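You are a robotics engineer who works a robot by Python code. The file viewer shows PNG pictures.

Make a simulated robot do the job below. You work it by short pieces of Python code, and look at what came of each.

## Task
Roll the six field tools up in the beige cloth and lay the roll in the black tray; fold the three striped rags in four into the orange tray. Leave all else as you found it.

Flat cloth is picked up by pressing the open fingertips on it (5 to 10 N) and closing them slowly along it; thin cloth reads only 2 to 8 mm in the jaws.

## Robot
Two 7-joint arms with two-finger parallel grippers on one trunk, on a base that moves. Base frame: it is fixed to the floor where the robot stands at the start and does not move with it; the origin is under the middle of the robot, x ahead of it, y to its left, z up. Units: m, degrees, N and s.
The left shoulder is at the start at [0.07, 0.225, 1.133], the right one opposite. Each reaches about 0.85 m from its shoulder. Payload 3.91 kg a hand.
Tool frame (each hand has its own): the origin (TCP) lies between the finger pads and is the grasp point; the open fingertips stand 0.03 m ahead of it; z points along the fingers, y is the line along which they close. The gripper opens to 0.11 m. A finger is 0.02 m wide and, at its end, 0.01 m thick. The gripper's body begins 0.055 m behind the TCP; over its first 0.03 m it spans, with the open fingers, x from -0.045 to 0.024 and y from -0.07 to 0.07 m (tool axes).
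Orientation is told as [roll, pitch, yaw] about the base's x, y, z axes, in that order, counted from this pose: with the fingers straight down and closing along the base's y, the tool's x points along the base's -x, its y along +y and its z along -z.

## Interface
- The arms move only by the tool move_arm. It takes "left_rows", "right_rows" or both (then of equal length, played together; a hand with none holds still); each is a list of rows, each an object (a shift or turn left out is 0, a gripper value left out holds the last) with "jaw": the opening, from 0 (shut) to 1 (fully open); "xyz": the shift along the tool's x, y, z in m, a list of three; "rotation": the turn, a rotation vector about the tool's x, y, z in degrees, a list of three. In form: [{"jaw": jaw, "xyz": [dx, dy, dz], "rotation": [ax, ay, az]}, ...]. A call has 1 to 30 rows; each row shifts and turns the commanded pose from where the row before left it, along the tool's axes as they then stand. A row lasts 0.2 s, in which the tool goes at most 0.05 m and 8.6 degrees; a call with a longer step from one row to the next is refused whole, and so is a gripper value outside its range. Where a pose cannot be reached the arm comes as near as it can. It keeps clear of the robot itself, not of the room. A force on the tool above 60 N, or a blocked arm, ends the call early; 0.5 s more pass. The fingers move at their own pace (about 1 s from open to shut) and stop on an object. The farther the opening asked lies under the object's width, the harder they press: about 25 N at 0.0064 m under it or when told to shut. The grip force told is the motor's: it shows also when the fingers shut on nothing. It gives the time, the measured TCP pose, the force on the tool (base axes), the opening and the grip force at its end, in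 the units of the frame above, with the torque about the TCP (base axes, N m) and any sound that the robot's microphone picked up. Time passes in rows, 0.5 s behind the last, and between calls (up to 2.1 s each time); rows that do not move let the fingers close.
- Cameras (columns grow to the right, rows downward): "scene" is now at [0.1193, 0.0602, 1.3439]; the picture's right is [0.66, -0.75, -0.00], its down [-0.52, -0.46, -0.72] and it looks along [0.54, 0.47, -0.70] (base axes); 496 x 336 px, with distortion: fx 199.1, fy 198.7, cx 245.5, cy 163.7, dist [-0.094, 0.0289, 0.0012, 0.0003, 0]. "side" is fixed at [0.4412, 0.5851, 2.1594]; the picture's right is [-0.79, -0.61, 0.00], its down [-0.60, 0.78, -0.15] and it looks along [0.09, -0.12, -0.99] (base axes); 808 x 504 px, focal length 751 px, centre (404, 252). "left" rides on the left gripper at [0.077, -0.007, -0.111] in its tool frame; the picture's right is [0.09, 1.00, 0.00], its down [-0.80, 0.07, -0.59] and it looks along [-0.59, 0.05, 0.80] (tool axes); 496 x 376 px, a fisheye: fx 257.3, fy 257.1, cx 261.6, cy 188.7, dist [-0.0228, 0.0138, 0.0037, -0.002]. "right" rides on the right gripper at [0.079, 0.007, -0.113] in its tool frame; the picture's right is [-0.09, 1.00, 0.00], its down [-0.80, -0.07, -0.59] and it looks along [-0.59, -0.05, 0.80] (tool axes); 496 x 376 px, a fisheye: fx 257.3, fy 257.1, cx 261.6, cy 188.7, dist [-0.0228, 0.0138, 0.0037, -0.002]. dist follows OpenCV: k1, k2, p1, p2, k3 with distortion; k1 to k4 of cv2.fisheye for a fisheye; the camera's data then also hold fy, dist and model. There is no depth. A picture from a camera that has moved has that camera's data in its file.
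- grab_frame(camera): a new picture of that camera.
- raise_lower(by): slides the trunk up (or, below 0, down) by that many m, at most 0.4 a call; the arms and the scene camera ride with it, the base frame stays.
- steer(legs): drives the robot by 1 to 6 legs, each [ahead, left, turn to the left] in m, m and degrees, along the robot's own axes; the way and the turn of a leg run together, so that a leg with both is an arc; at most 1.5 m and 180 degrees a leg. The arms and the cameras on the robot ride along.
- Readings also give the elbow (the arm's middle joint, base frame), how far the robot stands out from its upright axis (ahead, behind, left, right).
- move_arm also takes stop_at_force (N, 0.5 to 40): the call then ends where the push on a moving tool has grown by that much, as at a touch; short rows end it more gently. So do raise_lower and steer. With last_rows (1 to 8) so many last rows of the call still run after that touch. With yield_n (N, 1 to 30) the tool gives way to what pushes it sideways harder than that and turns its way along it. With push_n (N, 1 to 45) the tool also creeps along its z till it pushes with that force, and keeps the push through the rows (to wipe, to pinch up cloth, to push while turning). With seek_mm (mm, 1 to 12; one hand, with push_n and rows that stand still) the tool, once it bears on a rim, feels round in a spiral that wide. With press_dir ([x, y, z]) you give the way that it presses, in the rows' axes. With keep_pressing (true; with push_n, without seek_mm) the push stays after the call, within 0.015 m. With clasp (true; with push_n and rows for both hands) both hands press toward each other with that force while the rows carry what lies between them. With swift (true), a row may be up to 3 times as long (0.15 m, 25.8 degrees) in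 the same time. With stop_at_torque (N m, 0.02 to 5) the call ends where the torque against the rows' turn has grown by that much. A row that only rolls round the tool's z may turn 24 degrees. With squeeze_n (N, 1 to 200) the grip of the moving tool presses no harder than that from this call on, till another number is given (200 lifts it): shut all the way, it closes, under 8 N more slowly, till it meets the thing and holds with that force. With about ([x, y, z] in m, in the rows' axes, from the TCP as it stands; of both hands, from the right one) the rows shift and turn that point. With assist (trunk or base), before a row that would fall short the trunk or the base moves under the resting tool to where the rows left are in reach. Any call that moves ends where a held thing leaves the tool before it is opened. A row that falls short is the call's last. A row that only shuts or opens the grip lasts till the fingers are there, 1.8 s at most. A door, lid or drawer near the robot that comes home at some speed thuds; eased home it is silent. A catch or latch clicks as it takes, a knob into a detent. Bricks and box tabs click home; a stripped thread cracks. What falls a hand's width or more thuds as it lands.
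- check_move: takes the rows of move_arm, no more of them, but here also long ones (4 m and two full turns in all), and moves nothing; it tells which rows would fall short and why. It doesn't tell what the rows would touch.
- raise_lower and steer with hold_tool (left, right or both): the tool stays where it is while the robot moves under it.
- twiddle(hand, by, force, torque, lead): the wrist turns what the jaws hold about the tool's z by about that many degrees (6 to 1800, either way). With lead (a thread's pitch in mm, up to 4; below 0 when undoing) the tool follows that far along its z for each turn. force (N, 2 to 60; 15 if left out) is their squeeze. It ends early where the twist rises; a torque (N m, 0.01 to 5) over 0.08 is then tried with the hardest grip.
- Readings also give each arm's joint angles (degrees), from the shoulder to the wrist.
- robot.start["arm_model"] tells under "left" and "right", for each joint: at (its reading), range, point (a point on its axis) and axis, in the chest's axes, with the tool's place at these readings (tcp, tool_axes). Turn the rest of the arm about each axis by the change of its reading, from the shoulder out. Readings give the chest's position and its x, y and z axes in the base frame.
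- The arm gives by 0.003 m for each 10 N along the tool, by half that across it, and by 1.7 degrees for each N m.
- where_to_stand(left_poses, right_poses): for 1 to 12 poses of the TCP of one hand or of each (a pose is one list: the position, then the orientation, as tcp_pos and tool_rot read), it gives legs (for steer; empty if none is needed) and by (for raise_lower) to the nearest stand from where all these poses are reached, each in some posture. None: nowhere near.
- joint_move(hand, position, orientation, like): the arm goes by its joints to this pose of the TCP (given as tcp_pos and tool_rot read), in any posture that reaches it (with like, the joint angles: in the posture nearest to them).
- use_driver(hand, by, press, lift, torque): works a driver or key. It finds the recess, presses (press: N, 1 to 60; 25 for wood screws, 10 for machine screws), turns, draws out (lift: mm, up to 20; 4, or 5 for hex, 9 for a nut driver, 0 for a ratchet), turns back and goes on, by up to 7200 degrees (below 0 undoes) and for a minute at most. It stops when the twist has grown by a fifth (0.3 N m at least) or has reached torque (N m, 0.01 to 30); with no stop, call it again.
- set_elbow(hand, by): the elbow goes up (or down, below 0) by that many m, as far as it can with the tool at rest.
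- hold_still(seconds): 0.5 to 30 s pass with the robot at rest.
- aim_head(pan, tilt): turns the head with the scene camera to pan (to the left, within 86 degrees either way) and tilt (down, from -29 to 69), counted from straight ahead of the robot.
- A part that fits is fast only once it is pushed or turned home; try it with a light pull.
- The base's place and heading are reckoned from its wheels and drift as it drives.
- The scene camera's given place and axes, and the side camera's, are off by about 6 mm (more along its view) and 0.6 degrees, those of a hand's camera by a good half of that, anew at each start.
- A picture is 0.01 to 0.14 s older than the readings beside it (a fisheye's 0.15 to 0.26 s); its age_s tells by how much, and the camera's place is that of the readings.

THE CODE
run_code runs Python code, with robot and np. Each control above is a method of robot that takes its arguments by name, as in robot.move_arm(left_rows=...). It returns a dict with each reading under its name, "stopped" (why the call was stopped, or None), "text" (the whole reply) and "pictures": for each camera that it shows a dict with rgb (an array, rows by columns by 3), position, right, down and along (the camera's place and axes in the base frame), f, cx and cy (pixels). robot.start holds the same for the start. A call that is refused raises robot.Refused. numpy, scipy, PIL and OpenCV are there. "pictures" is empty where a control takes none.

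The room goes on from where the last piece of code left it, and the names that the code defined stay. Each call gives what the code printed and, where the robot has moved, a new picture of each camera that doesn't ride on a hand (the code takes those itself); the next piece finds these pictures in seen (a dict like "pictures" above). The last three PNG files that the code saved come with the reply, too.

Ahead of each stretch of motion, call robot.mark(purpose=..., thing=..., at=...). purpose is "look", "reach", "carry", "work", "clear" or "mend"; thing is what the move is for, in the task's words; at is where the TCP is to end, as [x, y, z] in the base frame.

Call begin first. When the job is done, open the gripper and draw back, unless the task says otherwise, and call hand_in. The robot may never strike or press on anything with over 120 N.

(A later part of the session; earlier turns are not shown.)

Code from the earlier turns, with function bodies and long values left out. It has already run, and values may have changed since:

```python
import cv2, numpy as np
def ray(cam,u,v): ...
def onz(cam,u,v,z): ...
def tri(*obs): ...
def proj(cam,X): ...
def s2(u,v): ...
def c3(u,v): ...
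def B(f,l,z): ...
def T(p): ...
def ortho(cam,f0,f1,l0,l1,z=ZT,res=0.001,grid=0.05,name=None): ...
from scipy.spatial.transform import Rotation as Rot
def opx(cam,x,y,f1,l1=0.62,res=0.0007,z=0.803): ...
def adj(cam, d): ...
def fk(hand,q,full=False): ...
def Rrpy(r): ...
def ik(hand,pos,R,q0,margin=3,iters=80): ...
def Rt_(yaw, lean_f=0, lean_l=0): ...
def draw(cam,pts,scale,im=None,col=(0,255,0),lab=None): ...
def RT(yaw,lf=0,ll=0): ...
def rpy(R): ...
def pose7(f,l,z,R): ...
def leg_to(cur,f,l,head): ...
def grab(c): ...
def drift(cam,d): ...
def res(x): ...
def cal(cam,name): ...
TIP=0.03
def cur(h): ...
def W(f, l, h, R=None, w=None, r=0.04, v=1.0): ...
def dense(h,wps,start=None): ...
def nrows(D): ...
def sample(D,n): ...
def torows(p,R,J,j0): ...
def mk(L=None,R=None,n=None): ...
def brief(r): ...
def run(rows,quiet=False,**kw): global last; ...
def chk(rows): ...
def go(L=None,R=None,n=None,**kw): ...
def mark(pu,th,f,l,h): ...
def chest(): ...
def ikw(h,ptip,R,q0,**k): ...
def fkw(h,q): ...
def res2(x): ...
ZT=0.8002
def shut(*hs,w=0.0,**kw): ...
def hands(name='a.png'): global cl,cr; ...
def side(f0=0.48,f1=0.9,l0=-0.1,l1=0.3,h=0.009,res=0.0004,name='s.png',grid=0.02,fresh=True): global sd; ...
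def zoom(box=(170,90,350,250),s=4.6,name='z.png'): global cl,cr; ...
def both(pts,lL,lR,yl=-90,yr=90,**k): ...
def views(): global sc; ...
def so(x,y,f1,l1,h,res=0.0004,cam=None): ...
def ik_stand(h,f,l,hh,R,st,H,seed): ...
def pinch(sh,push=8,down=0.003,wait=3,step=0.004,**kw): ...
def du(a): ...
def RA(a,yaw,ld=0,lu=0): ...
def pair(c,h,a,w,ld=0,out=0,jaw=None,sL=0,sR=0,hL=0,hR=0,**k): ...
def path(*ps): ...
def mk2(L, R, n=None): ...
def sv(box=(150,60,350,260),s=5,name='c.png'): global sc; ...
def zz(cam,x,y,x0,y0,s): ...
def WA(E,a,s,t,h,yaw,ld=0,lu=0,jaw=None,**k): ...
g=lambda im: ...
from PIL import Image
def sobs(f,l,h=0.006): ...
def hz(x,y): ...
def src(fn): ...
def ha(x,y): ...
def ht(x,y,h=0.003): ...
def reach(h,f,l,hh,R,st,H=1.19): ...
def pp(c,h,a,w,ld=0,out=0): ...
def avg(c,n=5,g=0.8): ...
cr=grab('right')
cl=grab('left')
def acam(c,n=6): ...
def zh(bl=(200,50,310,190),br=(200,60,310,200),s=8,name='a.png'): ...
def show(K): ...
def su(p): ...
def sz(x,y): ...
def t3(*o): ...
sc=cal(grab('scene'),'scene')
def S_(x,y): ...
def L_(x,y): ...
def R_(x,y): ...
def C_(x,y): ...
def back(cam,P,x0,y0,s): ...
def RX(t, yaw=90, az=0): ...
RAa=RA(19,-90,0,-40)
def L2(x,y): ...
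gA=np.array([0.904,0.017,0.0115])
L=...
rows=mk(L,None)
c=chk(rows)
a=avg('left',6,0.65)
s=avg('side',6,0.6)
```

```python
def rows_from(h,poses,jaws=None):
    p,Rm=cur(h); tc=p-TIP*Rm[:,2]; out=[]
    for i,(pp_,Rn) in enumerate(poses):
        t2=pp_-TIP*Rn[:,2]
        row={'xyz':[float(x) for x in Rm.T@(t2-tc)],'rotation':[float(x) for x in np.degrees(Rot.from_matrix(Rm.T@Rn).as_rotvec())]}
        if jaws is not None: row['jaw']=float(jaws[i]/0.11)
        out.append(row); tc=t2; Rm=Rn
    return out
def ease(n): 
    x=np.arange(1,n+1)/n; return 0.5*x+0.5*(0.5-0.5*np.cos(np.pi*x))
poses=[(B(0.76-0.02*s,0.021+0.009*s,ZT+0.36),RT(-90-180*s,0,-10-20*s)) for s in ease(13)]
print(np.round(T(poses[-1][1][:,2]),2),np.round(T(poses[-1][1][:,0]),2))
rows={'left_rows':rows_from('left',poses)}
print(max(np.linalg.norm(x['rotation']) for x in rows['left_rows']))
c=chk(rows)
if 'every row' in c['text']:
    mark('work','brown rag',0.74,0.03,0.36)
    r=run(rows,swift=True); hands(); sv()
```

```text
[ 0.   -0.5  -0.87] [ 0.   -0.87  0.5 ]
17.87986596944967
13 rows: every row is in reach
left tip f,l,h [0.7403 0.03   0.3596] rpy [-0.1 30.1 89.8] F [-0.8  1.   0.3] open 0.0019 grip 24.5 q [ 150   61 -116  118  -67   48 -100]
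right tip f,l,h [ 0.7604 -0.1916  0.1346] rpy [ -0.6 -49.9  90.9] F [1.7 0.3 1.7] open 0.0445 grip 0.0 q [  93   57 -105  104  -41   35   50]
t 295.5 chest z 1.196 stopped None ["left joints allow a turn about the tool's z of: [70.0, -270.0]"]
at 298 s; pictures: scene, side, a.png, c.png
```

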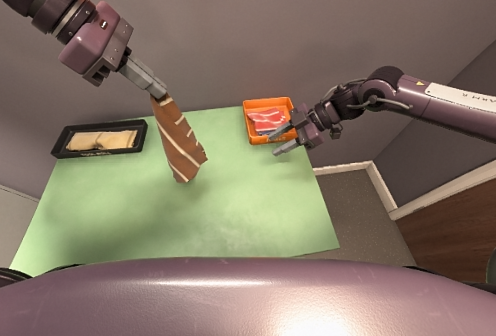

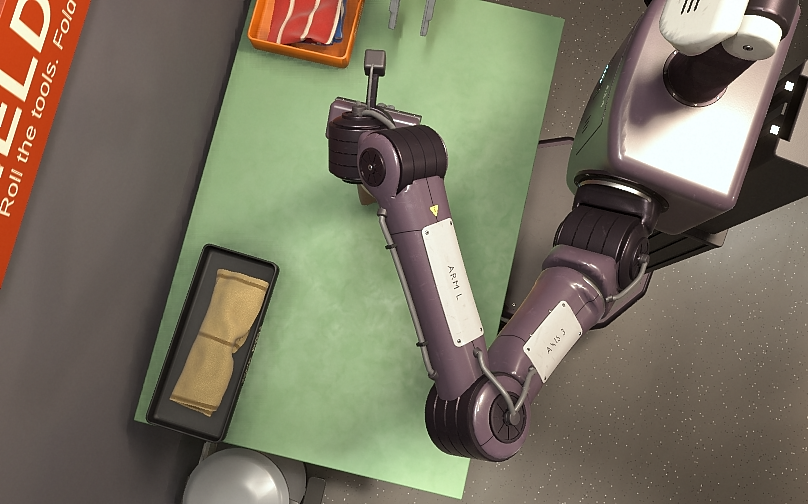

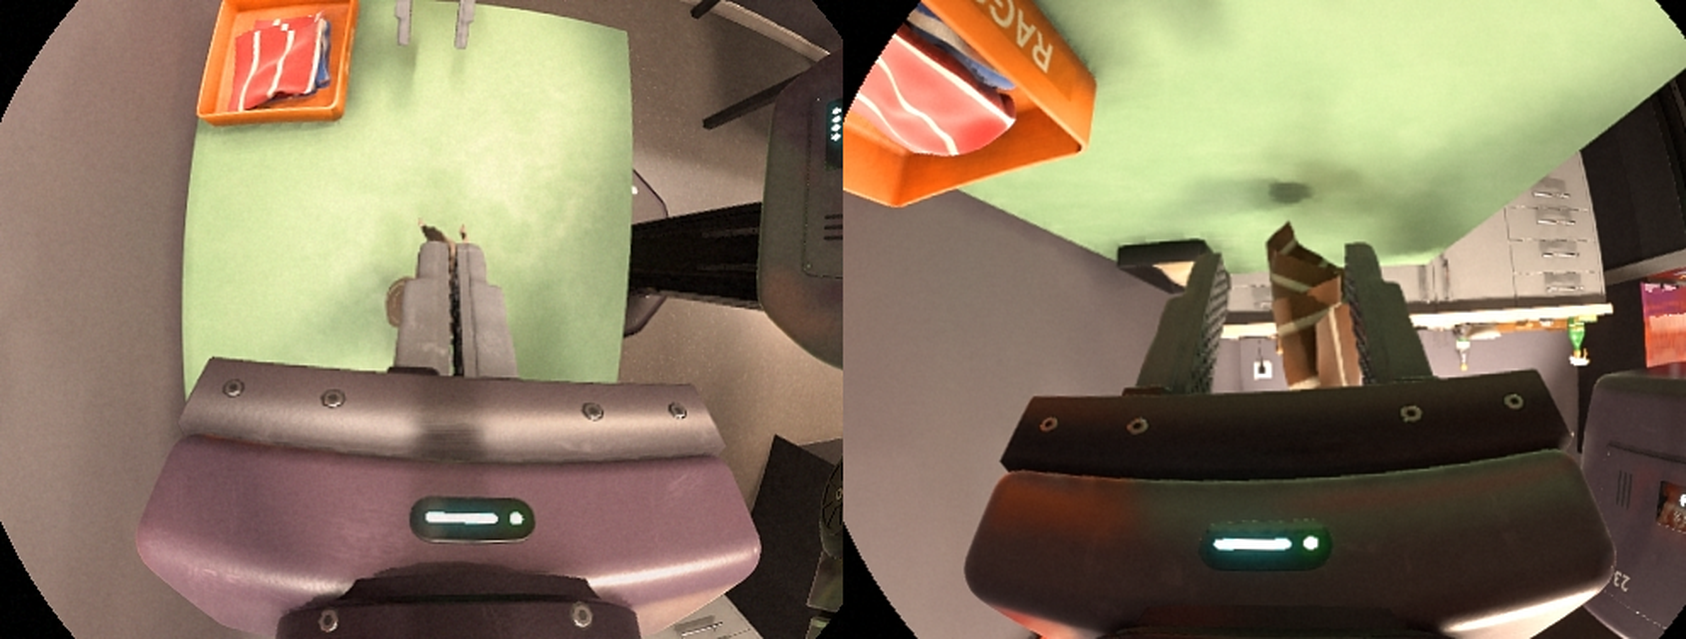

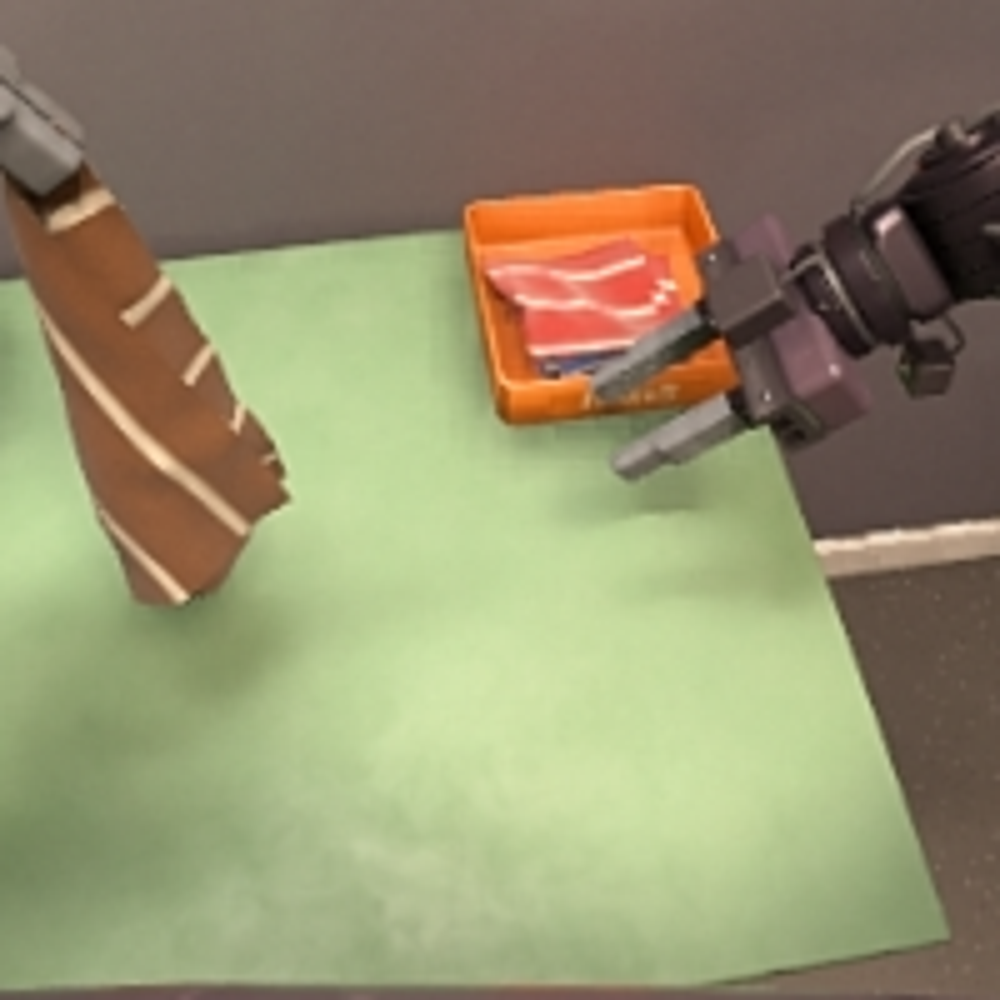

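```python
a=avg('left',6,0.75); a.crop((220,115,300,195)).resize((960,960),Image.BICUBIC).save('a.png')
s=avg('scene',8,0.75); s.crop((165,125,220,190)).resize((990,1170),Image.BICUBIC).save('b.png')
s=avg('right',6,0.6); s.crop((230,120,320,235)).resize((900,1150),Image.BICUBIC).save('c.png')
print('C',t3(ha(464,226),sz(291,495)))
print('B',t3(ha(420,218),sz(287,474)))
```

```text
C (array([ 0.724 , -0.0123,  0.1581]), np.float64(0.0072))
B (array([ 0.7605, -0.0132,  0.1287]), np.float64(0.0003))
at 300 s; pictures: a.png, b.png, c.png
```

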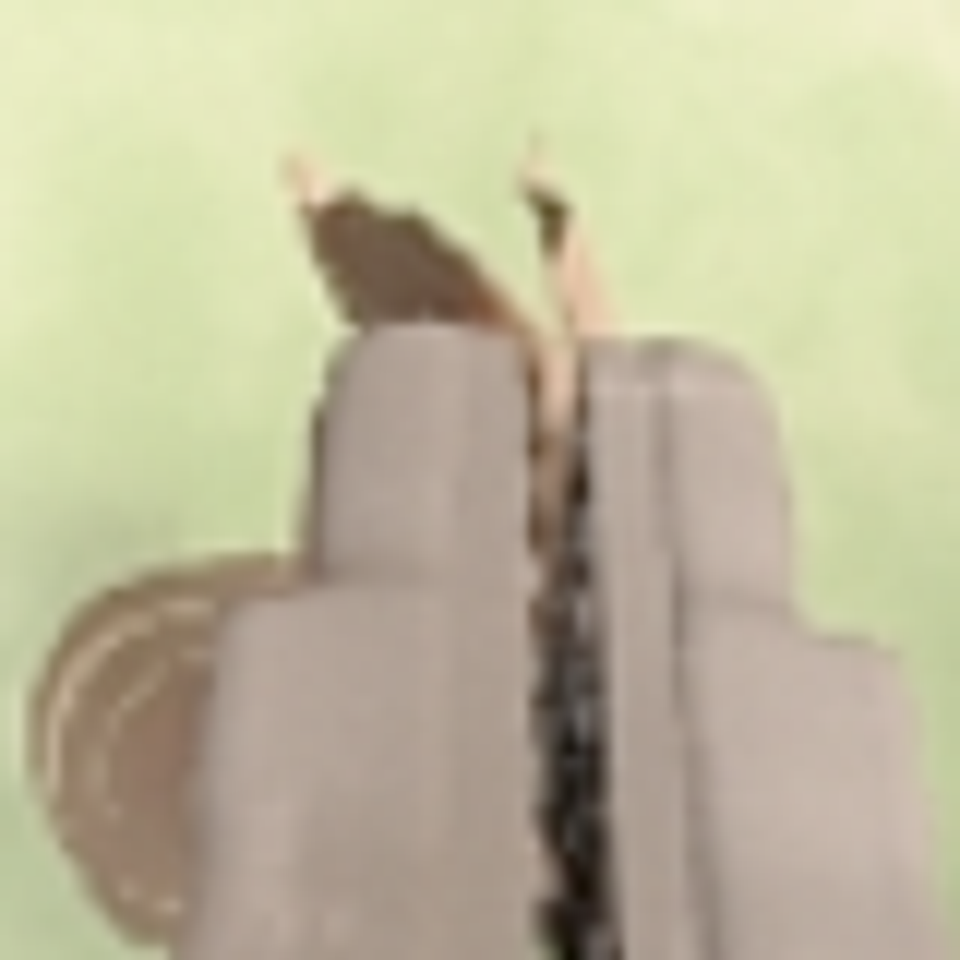

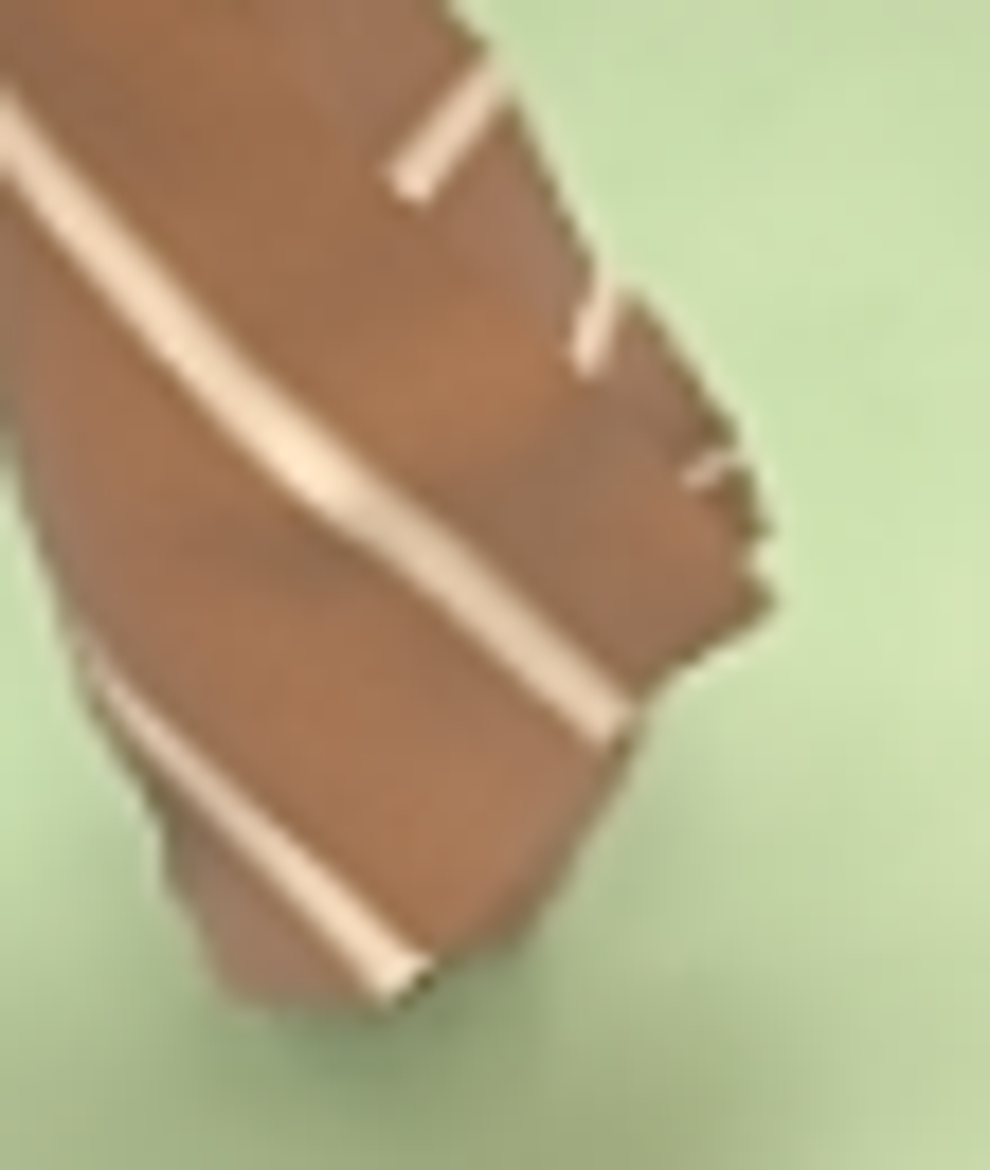

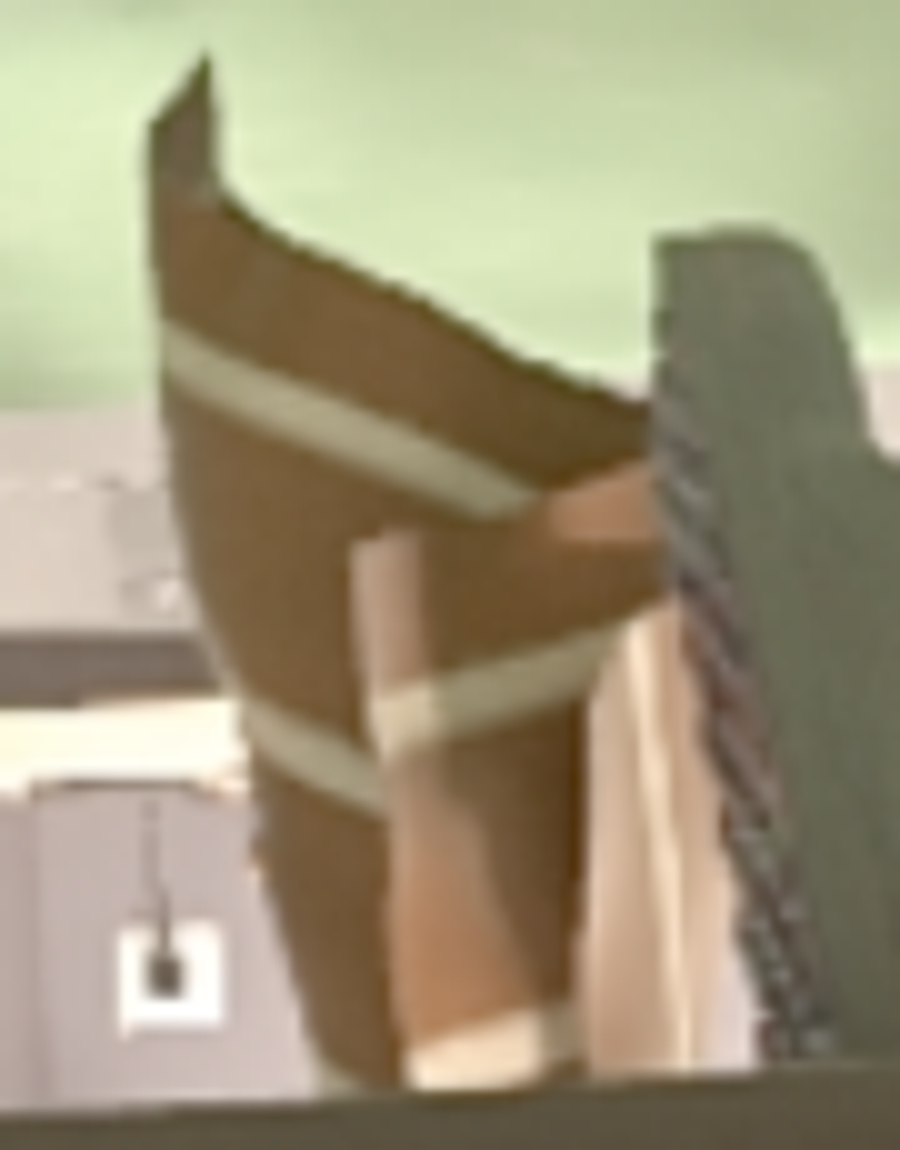

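```python
hands(); sv()
def Z(cam,x0,y0,s): return lambda x,y:(cam,x0+(x+.5)/s-.5,y0+(y+.5)/s-.5)
Lz,Cz,Rz_=Z(cl,220,115,12),Z(sc,165,125,18),Z(cr,230,120,10)
for n,(a,b,c) in {'C':((535,140),(778,605),(590,690)),'B':((290,160),(770,535),(355,540))}.items():
    print(n,'LS',t3(Lz(*a),Cz(*b)),'LR',t3(Lz(*a),Rz_(*c)),'SR',t3(Cz(*b),Rz_(*c)))
print('stripe1 end',t3(Cz(615,730),Rz_(635,620)))
print('D',t3(Cz(500,945),Rz_(205,55)))
a=Image.fromarray(cl['rgb']).crop((220,115,300,195)).resize((800,800),Image.BICUBIC)
b=Image.fromarray(cr['rgb']).crop((230,150,320,230)).resize((900,800),Image.BICUBIC)
o=Image.new('RGB',(1700,800)); o.paste(a,(0,0)); o.paste(b,(800,0)); o.save('b.png')
```

```text
C LS (array([ 0.735 , -0.0165,  0.1472]), np.float64(0.0011)) LR (array([ 0.7327, -0.0156,  0.1464]), np.float64(0.0018)) SR (array([ 0.7327, -0.0179,  0.1478]), np.float64(0.002))
B LS (array([ 0.7656, -0.0136,  0.1223]), np.float64(0.0001)) LR (array([ 0.7632, -0.0133,  0.1245]), np.float64(0.0023)) SR (array([ 0.7619, -0.0141,  0.1252]), np.float64(0.0013))
stripe1 end (array([0.7232, 0.0083, 0.1361]), np.float64(0.001))
D (array([0.7702, 0.0537, 0.0249]), np.float64(0.0148))
at 300 s; pictures: a.png, c.png, b.png
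```

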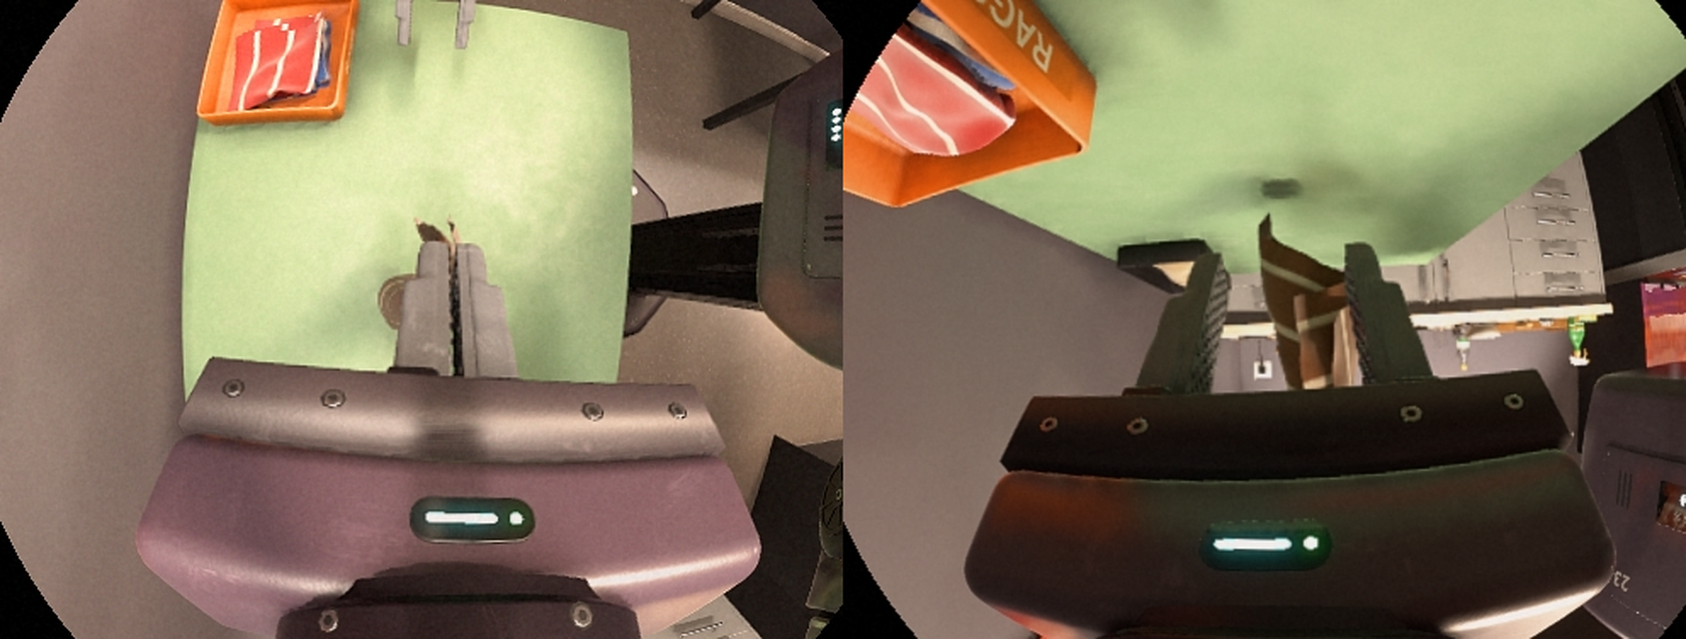

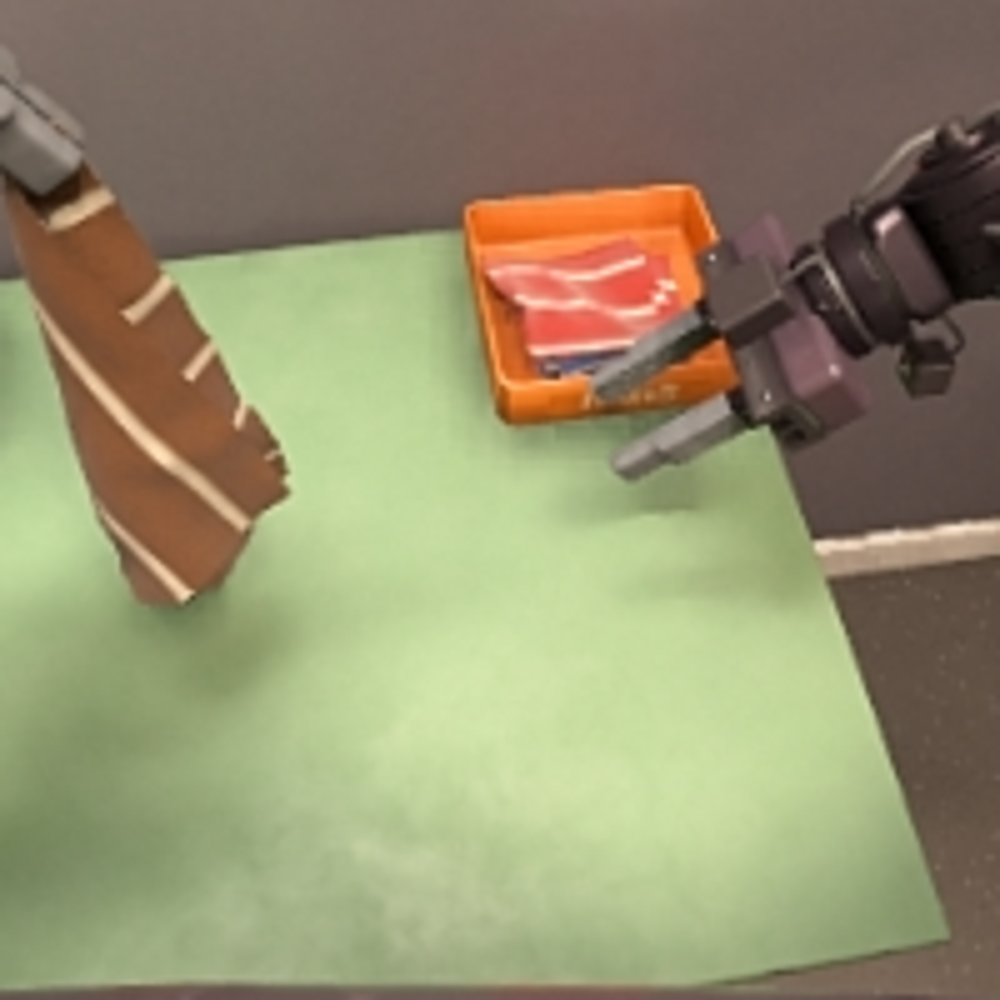

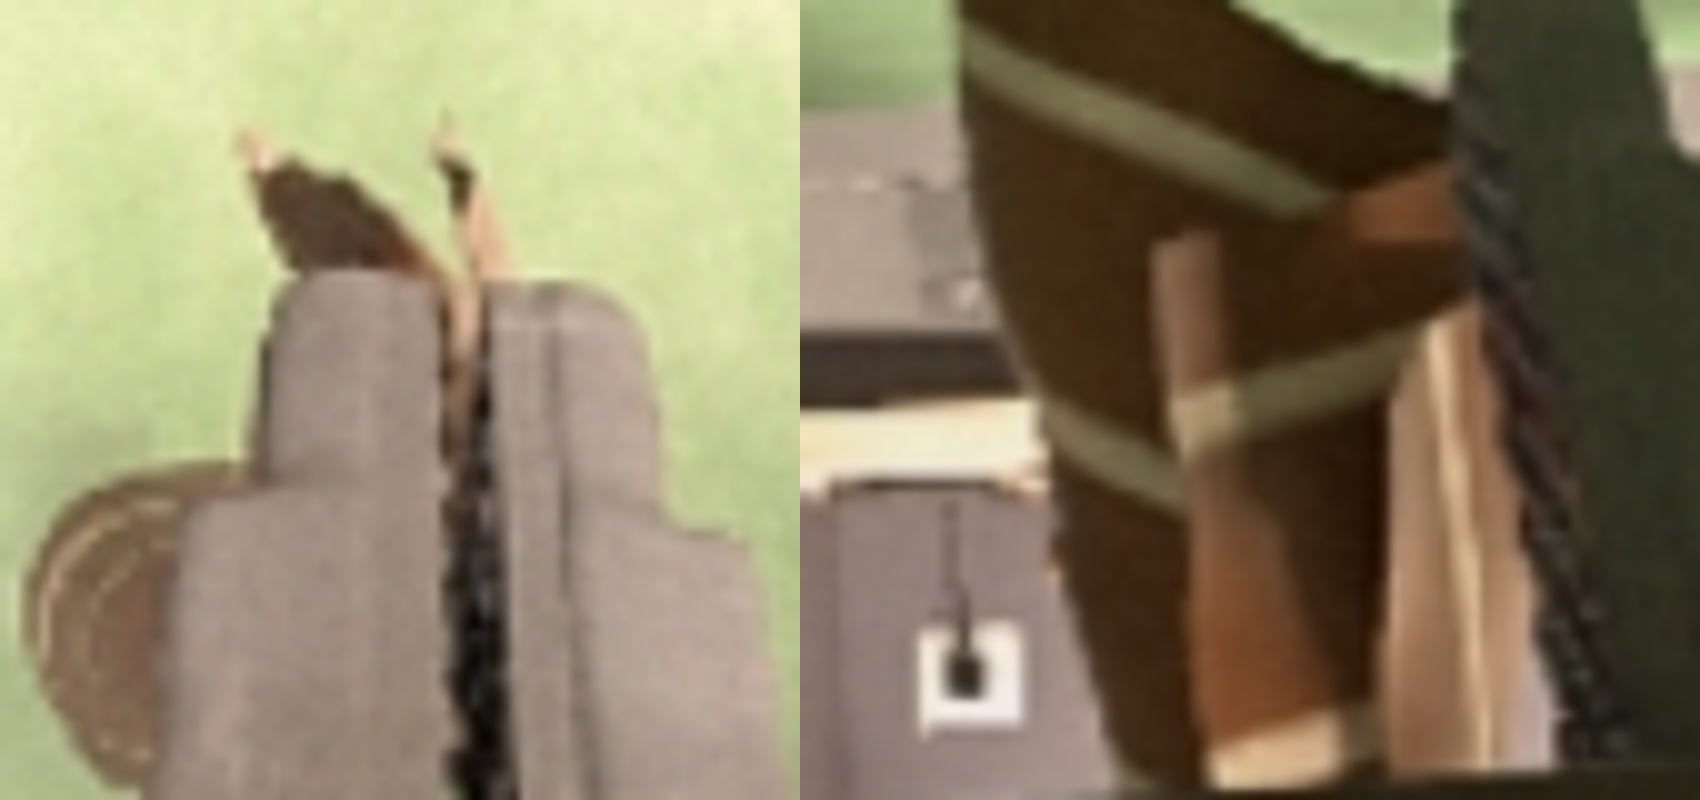

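```python
RC=RX(70,90,18); axc=T(RC[:,2]); print(np.round(axc,3),np.round(T(RC[:,0]),3))
gC=np.array([0.727,0.0033,0.149])
mark('reach','brown rag',*gC)
R=[W(*(gC-0.085*axc),RC,0.026,r=0.03),W(*(gC-0.030*axc),RC,0.026,v=0.6)]
rows=mk(None,R); c=chk(rows)
if 'every row' in c['text']:
    r=run(rows); hands(); sv(); zh((215,110,305,200),(200,110,320,230),8,'b.png')
```

```text
[-0.29   0.894 -0.342] [ 0.106 -0.325 -0.94 ]
7 rows: every row is in reach
left tip f,l,h [0.7405 0.0305 0.3597] rpy [-0.1 30.1 90. ] F [-1.8  1.1  0. ] open 0.0019 grip 24.8 q [ 150   61 -116  118  -67   48 -100]
right tip f,l,h [ 0.7359 -0.0225  0.16  ] rpy [  0.5 -70.2 107.4] F [ 1.4 -0.4  1.4] open 0.0275 grip 0.1 q [ 81  35 -98  94 -28  47  52]
t 301.7 chest z 1.195 stopped None ["right joints allow a turn about the tool's z of: [140.0, -260.0]"]
at 303 s; pictures: scene, side, a.png, c.png, b.png
```

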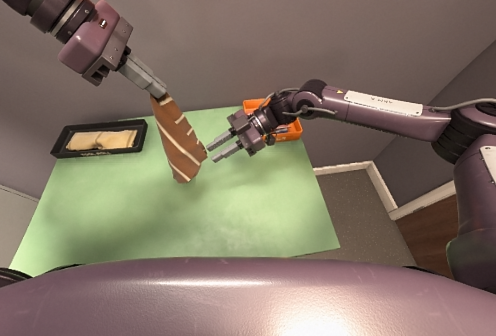

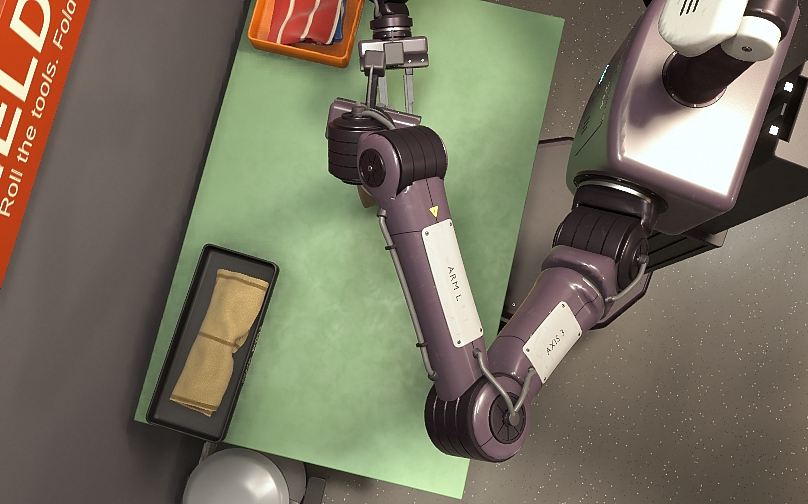

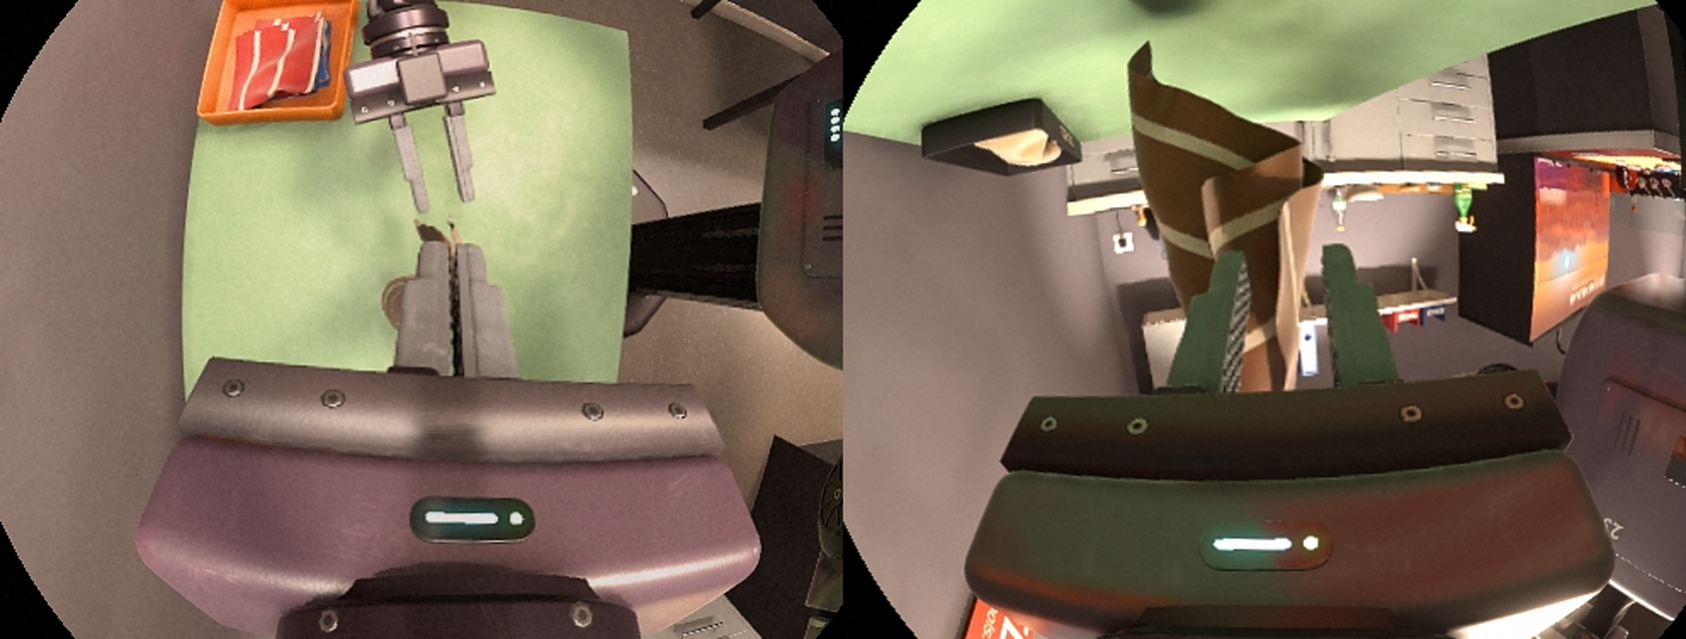

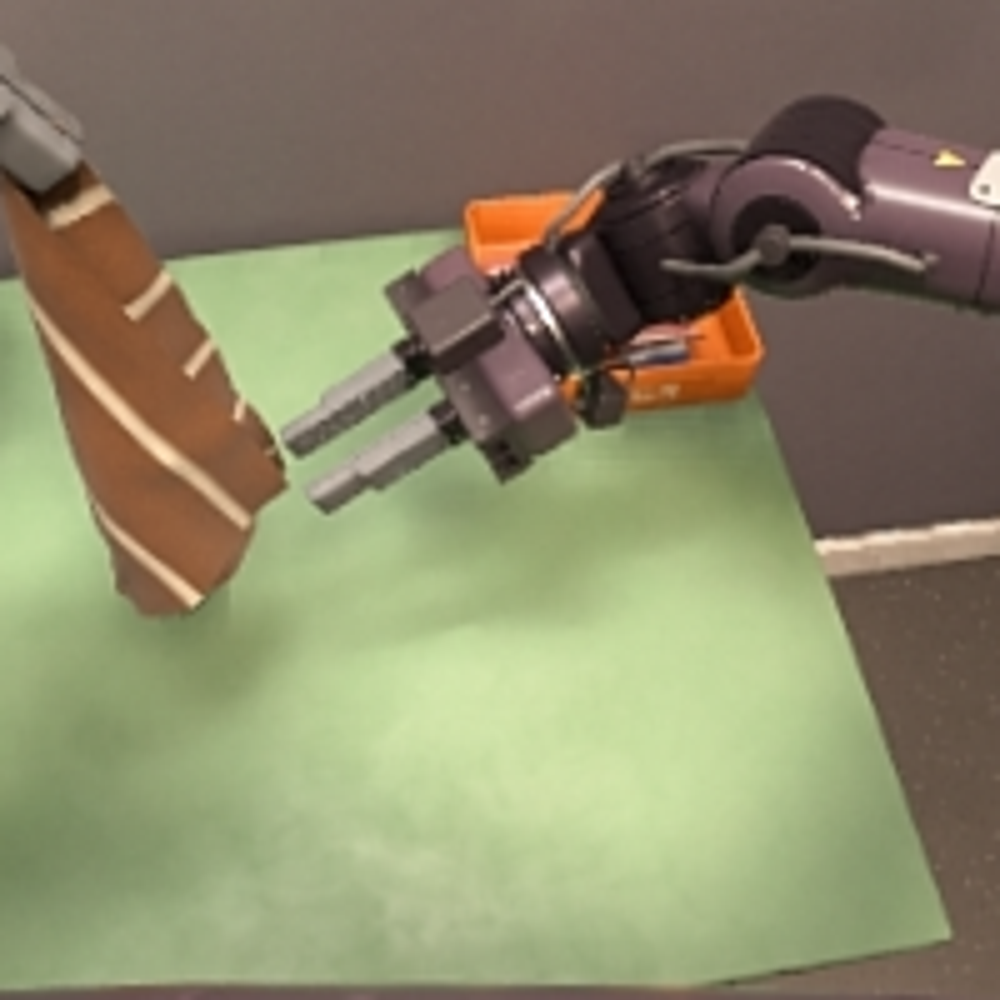

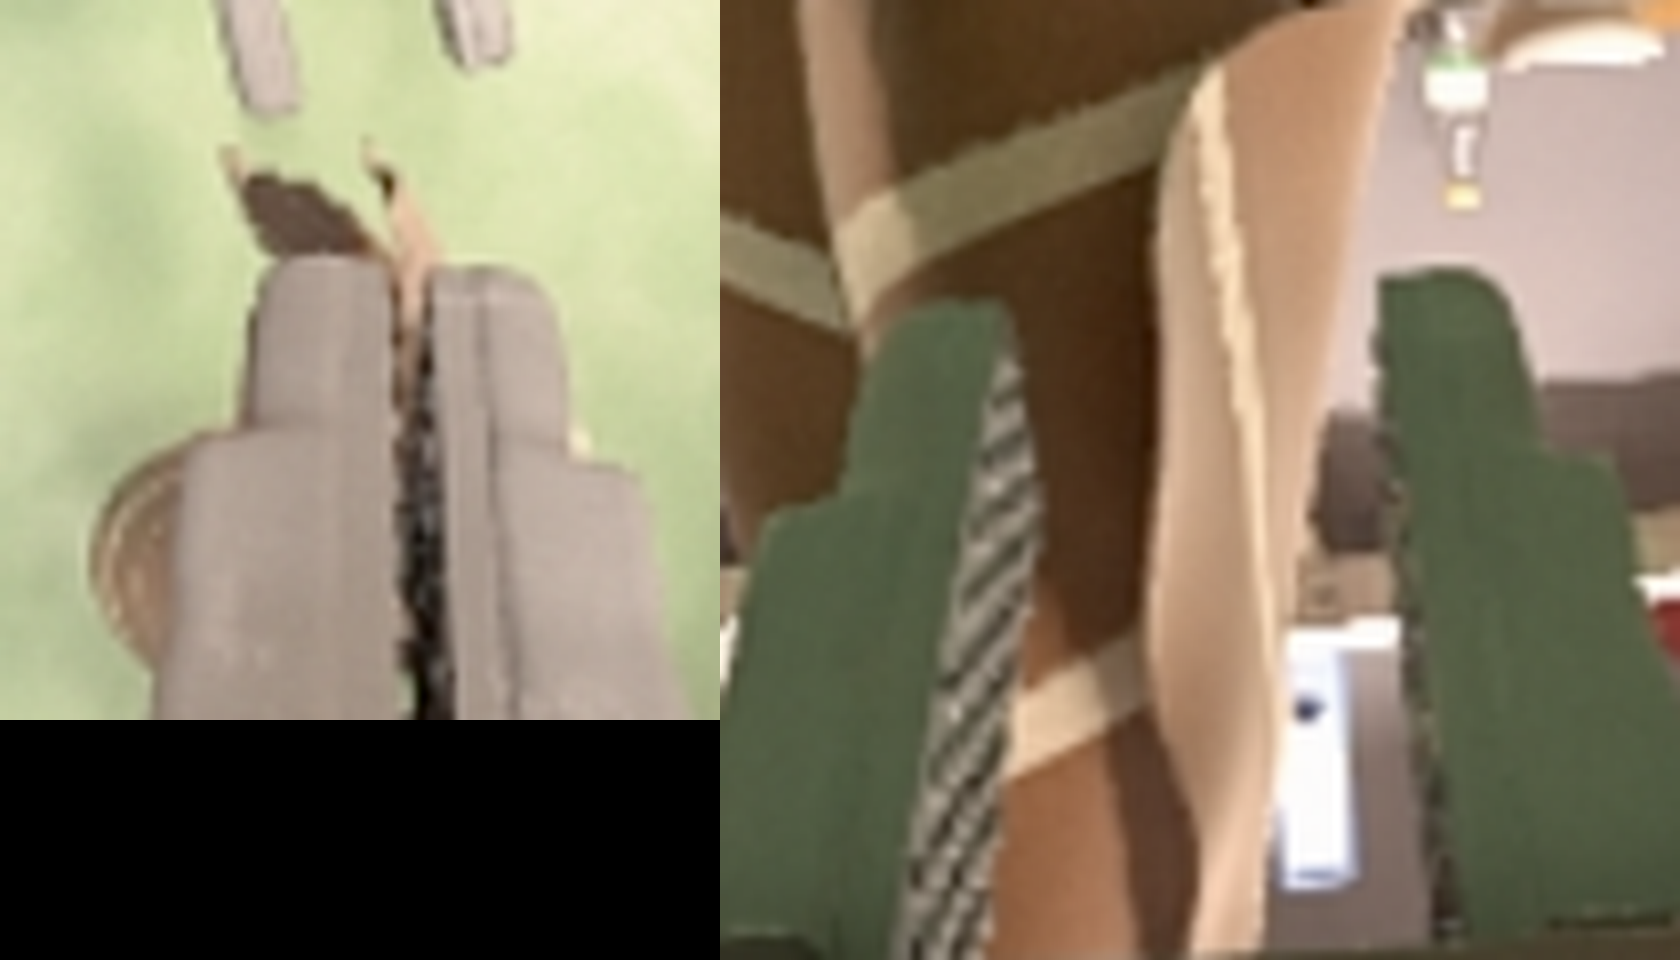

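```python
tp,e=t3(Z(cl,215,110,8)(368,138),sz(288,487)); print(tp,e)
bC=np.array([-0.106,0.325,0.940])
gC=tp+0.019*axc+0.009*bC; print(gC)
if e<0.004:
    mark('reach','brown rag',*gC)
    r=go(R=[W(*gC,RC,0.022,v=0.45)]); r=shut('right')
    hands(); sv()
```

```text
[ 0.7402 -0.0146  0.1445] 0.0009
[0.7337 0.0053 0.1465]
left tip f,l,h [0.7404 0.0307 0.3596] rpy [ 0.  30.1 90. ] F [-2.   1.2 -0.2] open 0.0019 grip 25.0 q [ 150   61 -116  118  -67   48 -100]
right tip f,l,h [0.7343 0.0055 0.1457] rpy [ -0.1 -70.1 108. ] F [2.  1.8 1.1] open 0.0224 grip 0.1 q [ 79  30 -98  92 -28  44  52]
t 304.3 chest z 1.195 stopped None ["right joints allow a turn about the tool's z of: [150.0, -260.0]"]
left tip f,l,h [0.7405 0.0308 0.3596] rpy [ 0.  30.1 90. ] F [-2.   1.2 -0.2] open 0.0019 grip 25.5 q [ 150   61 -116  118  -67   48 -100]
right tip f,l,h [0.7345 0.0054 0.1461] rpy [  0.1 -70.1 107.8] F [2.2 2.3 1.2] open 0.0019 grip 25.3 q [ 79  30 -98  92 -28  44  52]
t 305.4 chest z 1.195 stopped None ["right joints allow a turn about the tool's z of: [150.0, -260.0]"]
at 306 s; pictures: scene, side, a.png, c.png
```

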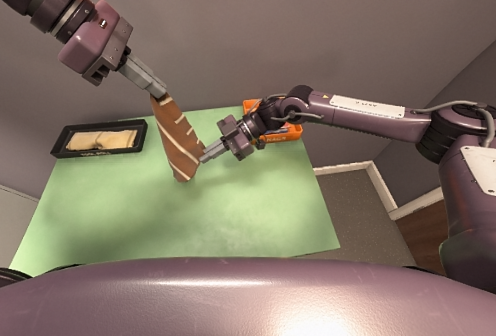

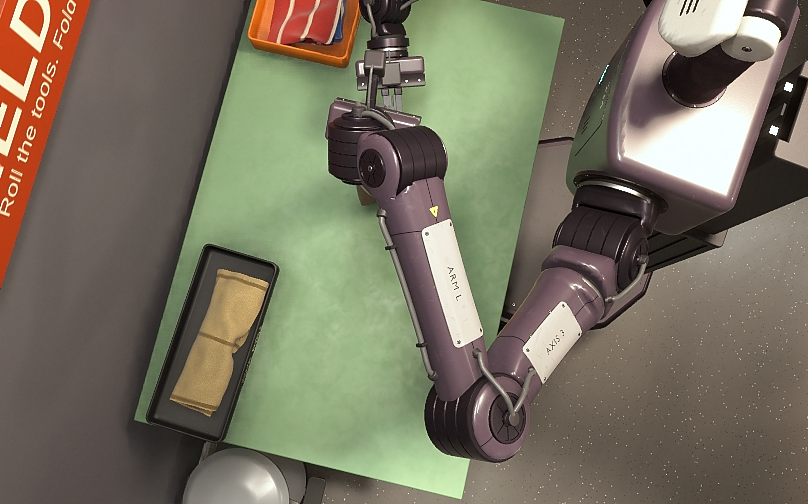

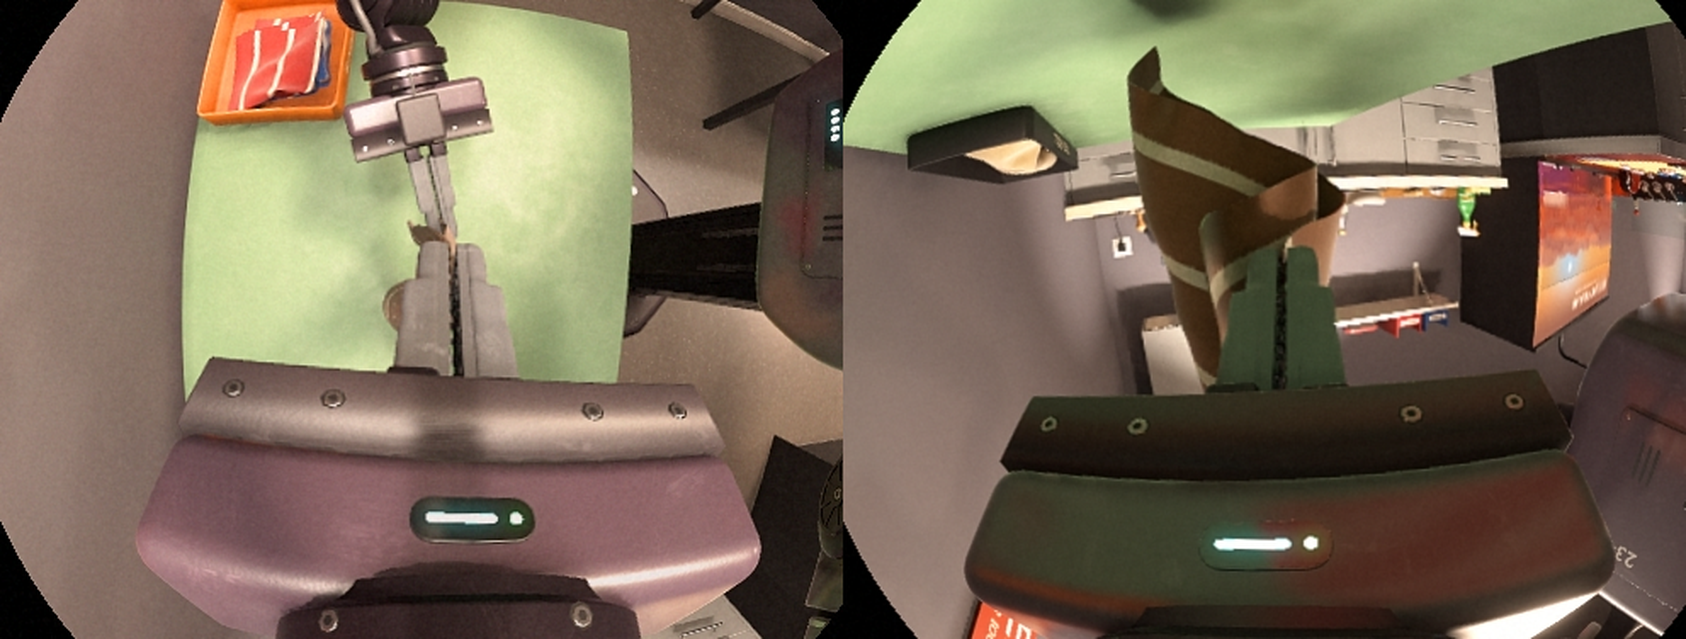

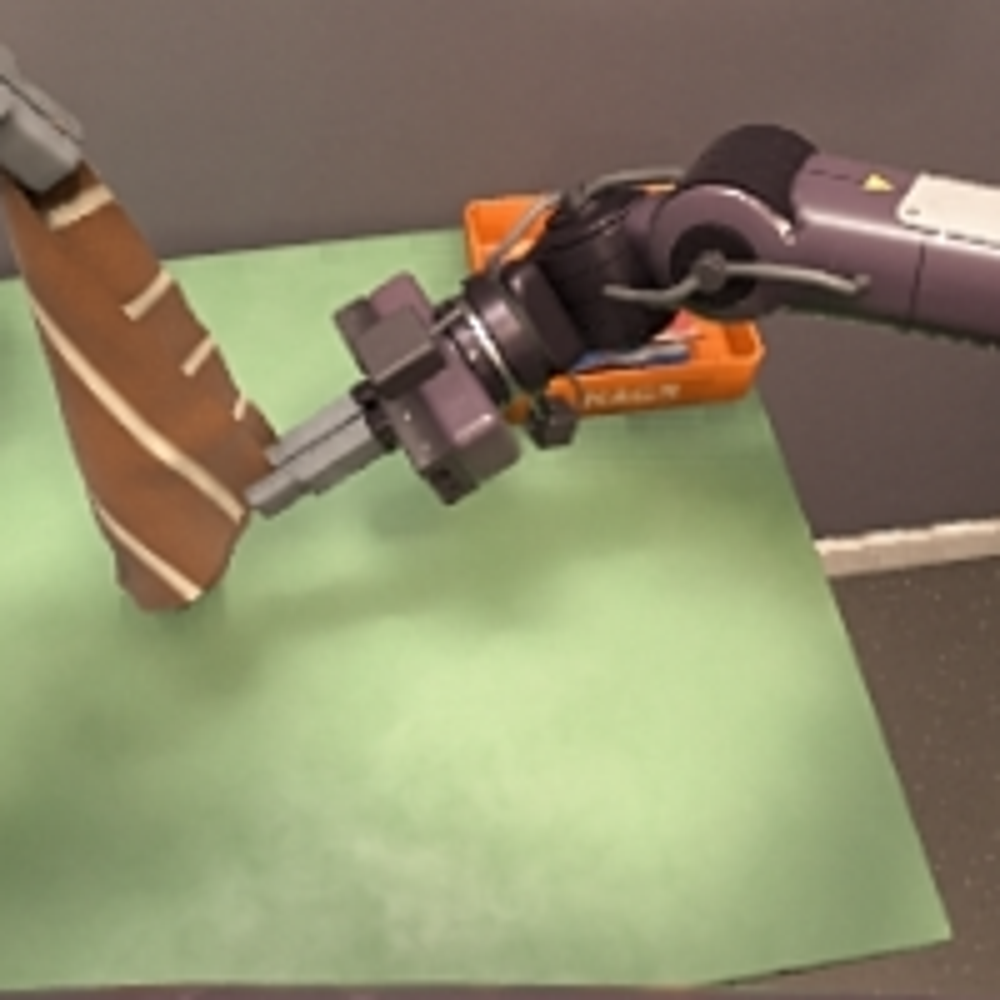

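```python
for a1,E in [(-40,(0.73,-0.06)),(-38,(0.74,-0.05)),(-42,(0.72,-0.08))]:
    d1,u1=du(a1); E=np.array(E); F=E+0.125*d1; print(a1,E,np.round(F,3))
    show({'hang':pp(E-0.02*d1,0.275,a1,0.23,0),'F':pp(F,0.115,a1,0.23,-5),'mid':pp(E+0.07*d1,0.085,a1,0.23,18),'end':pp(E+0.03*d1,0.012,a1,0.23,28),
      'pinch2':pp(E+0.06*d1,0,a1+90,0.09,0,8)})
```

```text
-40 [ 0.73 -0.06] [ 0.826 -0.14 ]
  hang       ([138, 33, -120, 105, -80, 38, 33], 0.0) ([133, 24, -96, 120, -80, 40, 130], 0.0001)
  F          ([110, 3, -129, 62, -71, 37, 25], 0.0) ([109, 31, -111, 102, -75, 18, 101], 0.0001)
  mid        ([112, 34, -124, 105, -51, 2, 38], 0.0002) ([108, 18, -113, 119, -79, -6, 131], 0.0)
  end        ([104, 45, -133, 115, -32, -18, 28], 0.0) ([101, -2, -123, 116, -80, -19, 151], 0.0)
  pinch2     ([92, 24, -112, 107, -64, -10, 140], 0.0) ([100, 3, -128, 75, -54, 27, 17], 0.0)
-38 [ 0.74 -0.05] [ 0.839 -0.127]
  hang       ([139, 34, -121, 104, -80, 38, 32], 0.0) ([132, 22, -96, 117, -80, 39, 127], 0.0001)
  F          ([110, 4, -130, 61, -71, 38, 24], 0.0) ([108, 27, -111, 97, -75, 20, 99], 0.0)
  mid        ([112, 36, -125, 104, -51, 2, 37], 0.0002) ([108, 16, -113, 116, -78, -6, 128], 0.0)
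  end        ([105, 46, -134, 114, -32, -18, 28], 0.0) ([100, -2, -122, 114, -80, -20, 146], 0.0)
  pinch2     ([92, 25, -112, 106, -64, -10, 139], 0.0) ([99, -1, -129, 70, -54, 30, 15], 0.0001)
-42 [ 0.72 -0.08] [ 0.813 -0.164]
  hang       ([137, 30, -117, 104, -80, 38, 34], 0.0) ([133, 28, -95, 125, -80, 40, 133], 0.0)
  F          ([110, 0, -128, 61, -71, 38, 25], 0.0) ([110, 36, -112, 106, -75, 18, 103], 0.0001)
  mid        ([111, 31, -123, 105, -51, 1, 39], 0.0001) ([109, 21, -114, 123, -79, -7, 134], 0.0002)
  end        ([104, 41, -132, 115, -32, -18, 30], 0.0003) ([102, 0, -124, 120, -80, -19, 154], 0.0)
  pinch2     ([92, 20, -111, 106, -65, -10, 140], 0.0) ([101, 8, -128, 81, -54, 24, 18], 0.0)
at 306 s; pictures: none, as the robot has not moved
```

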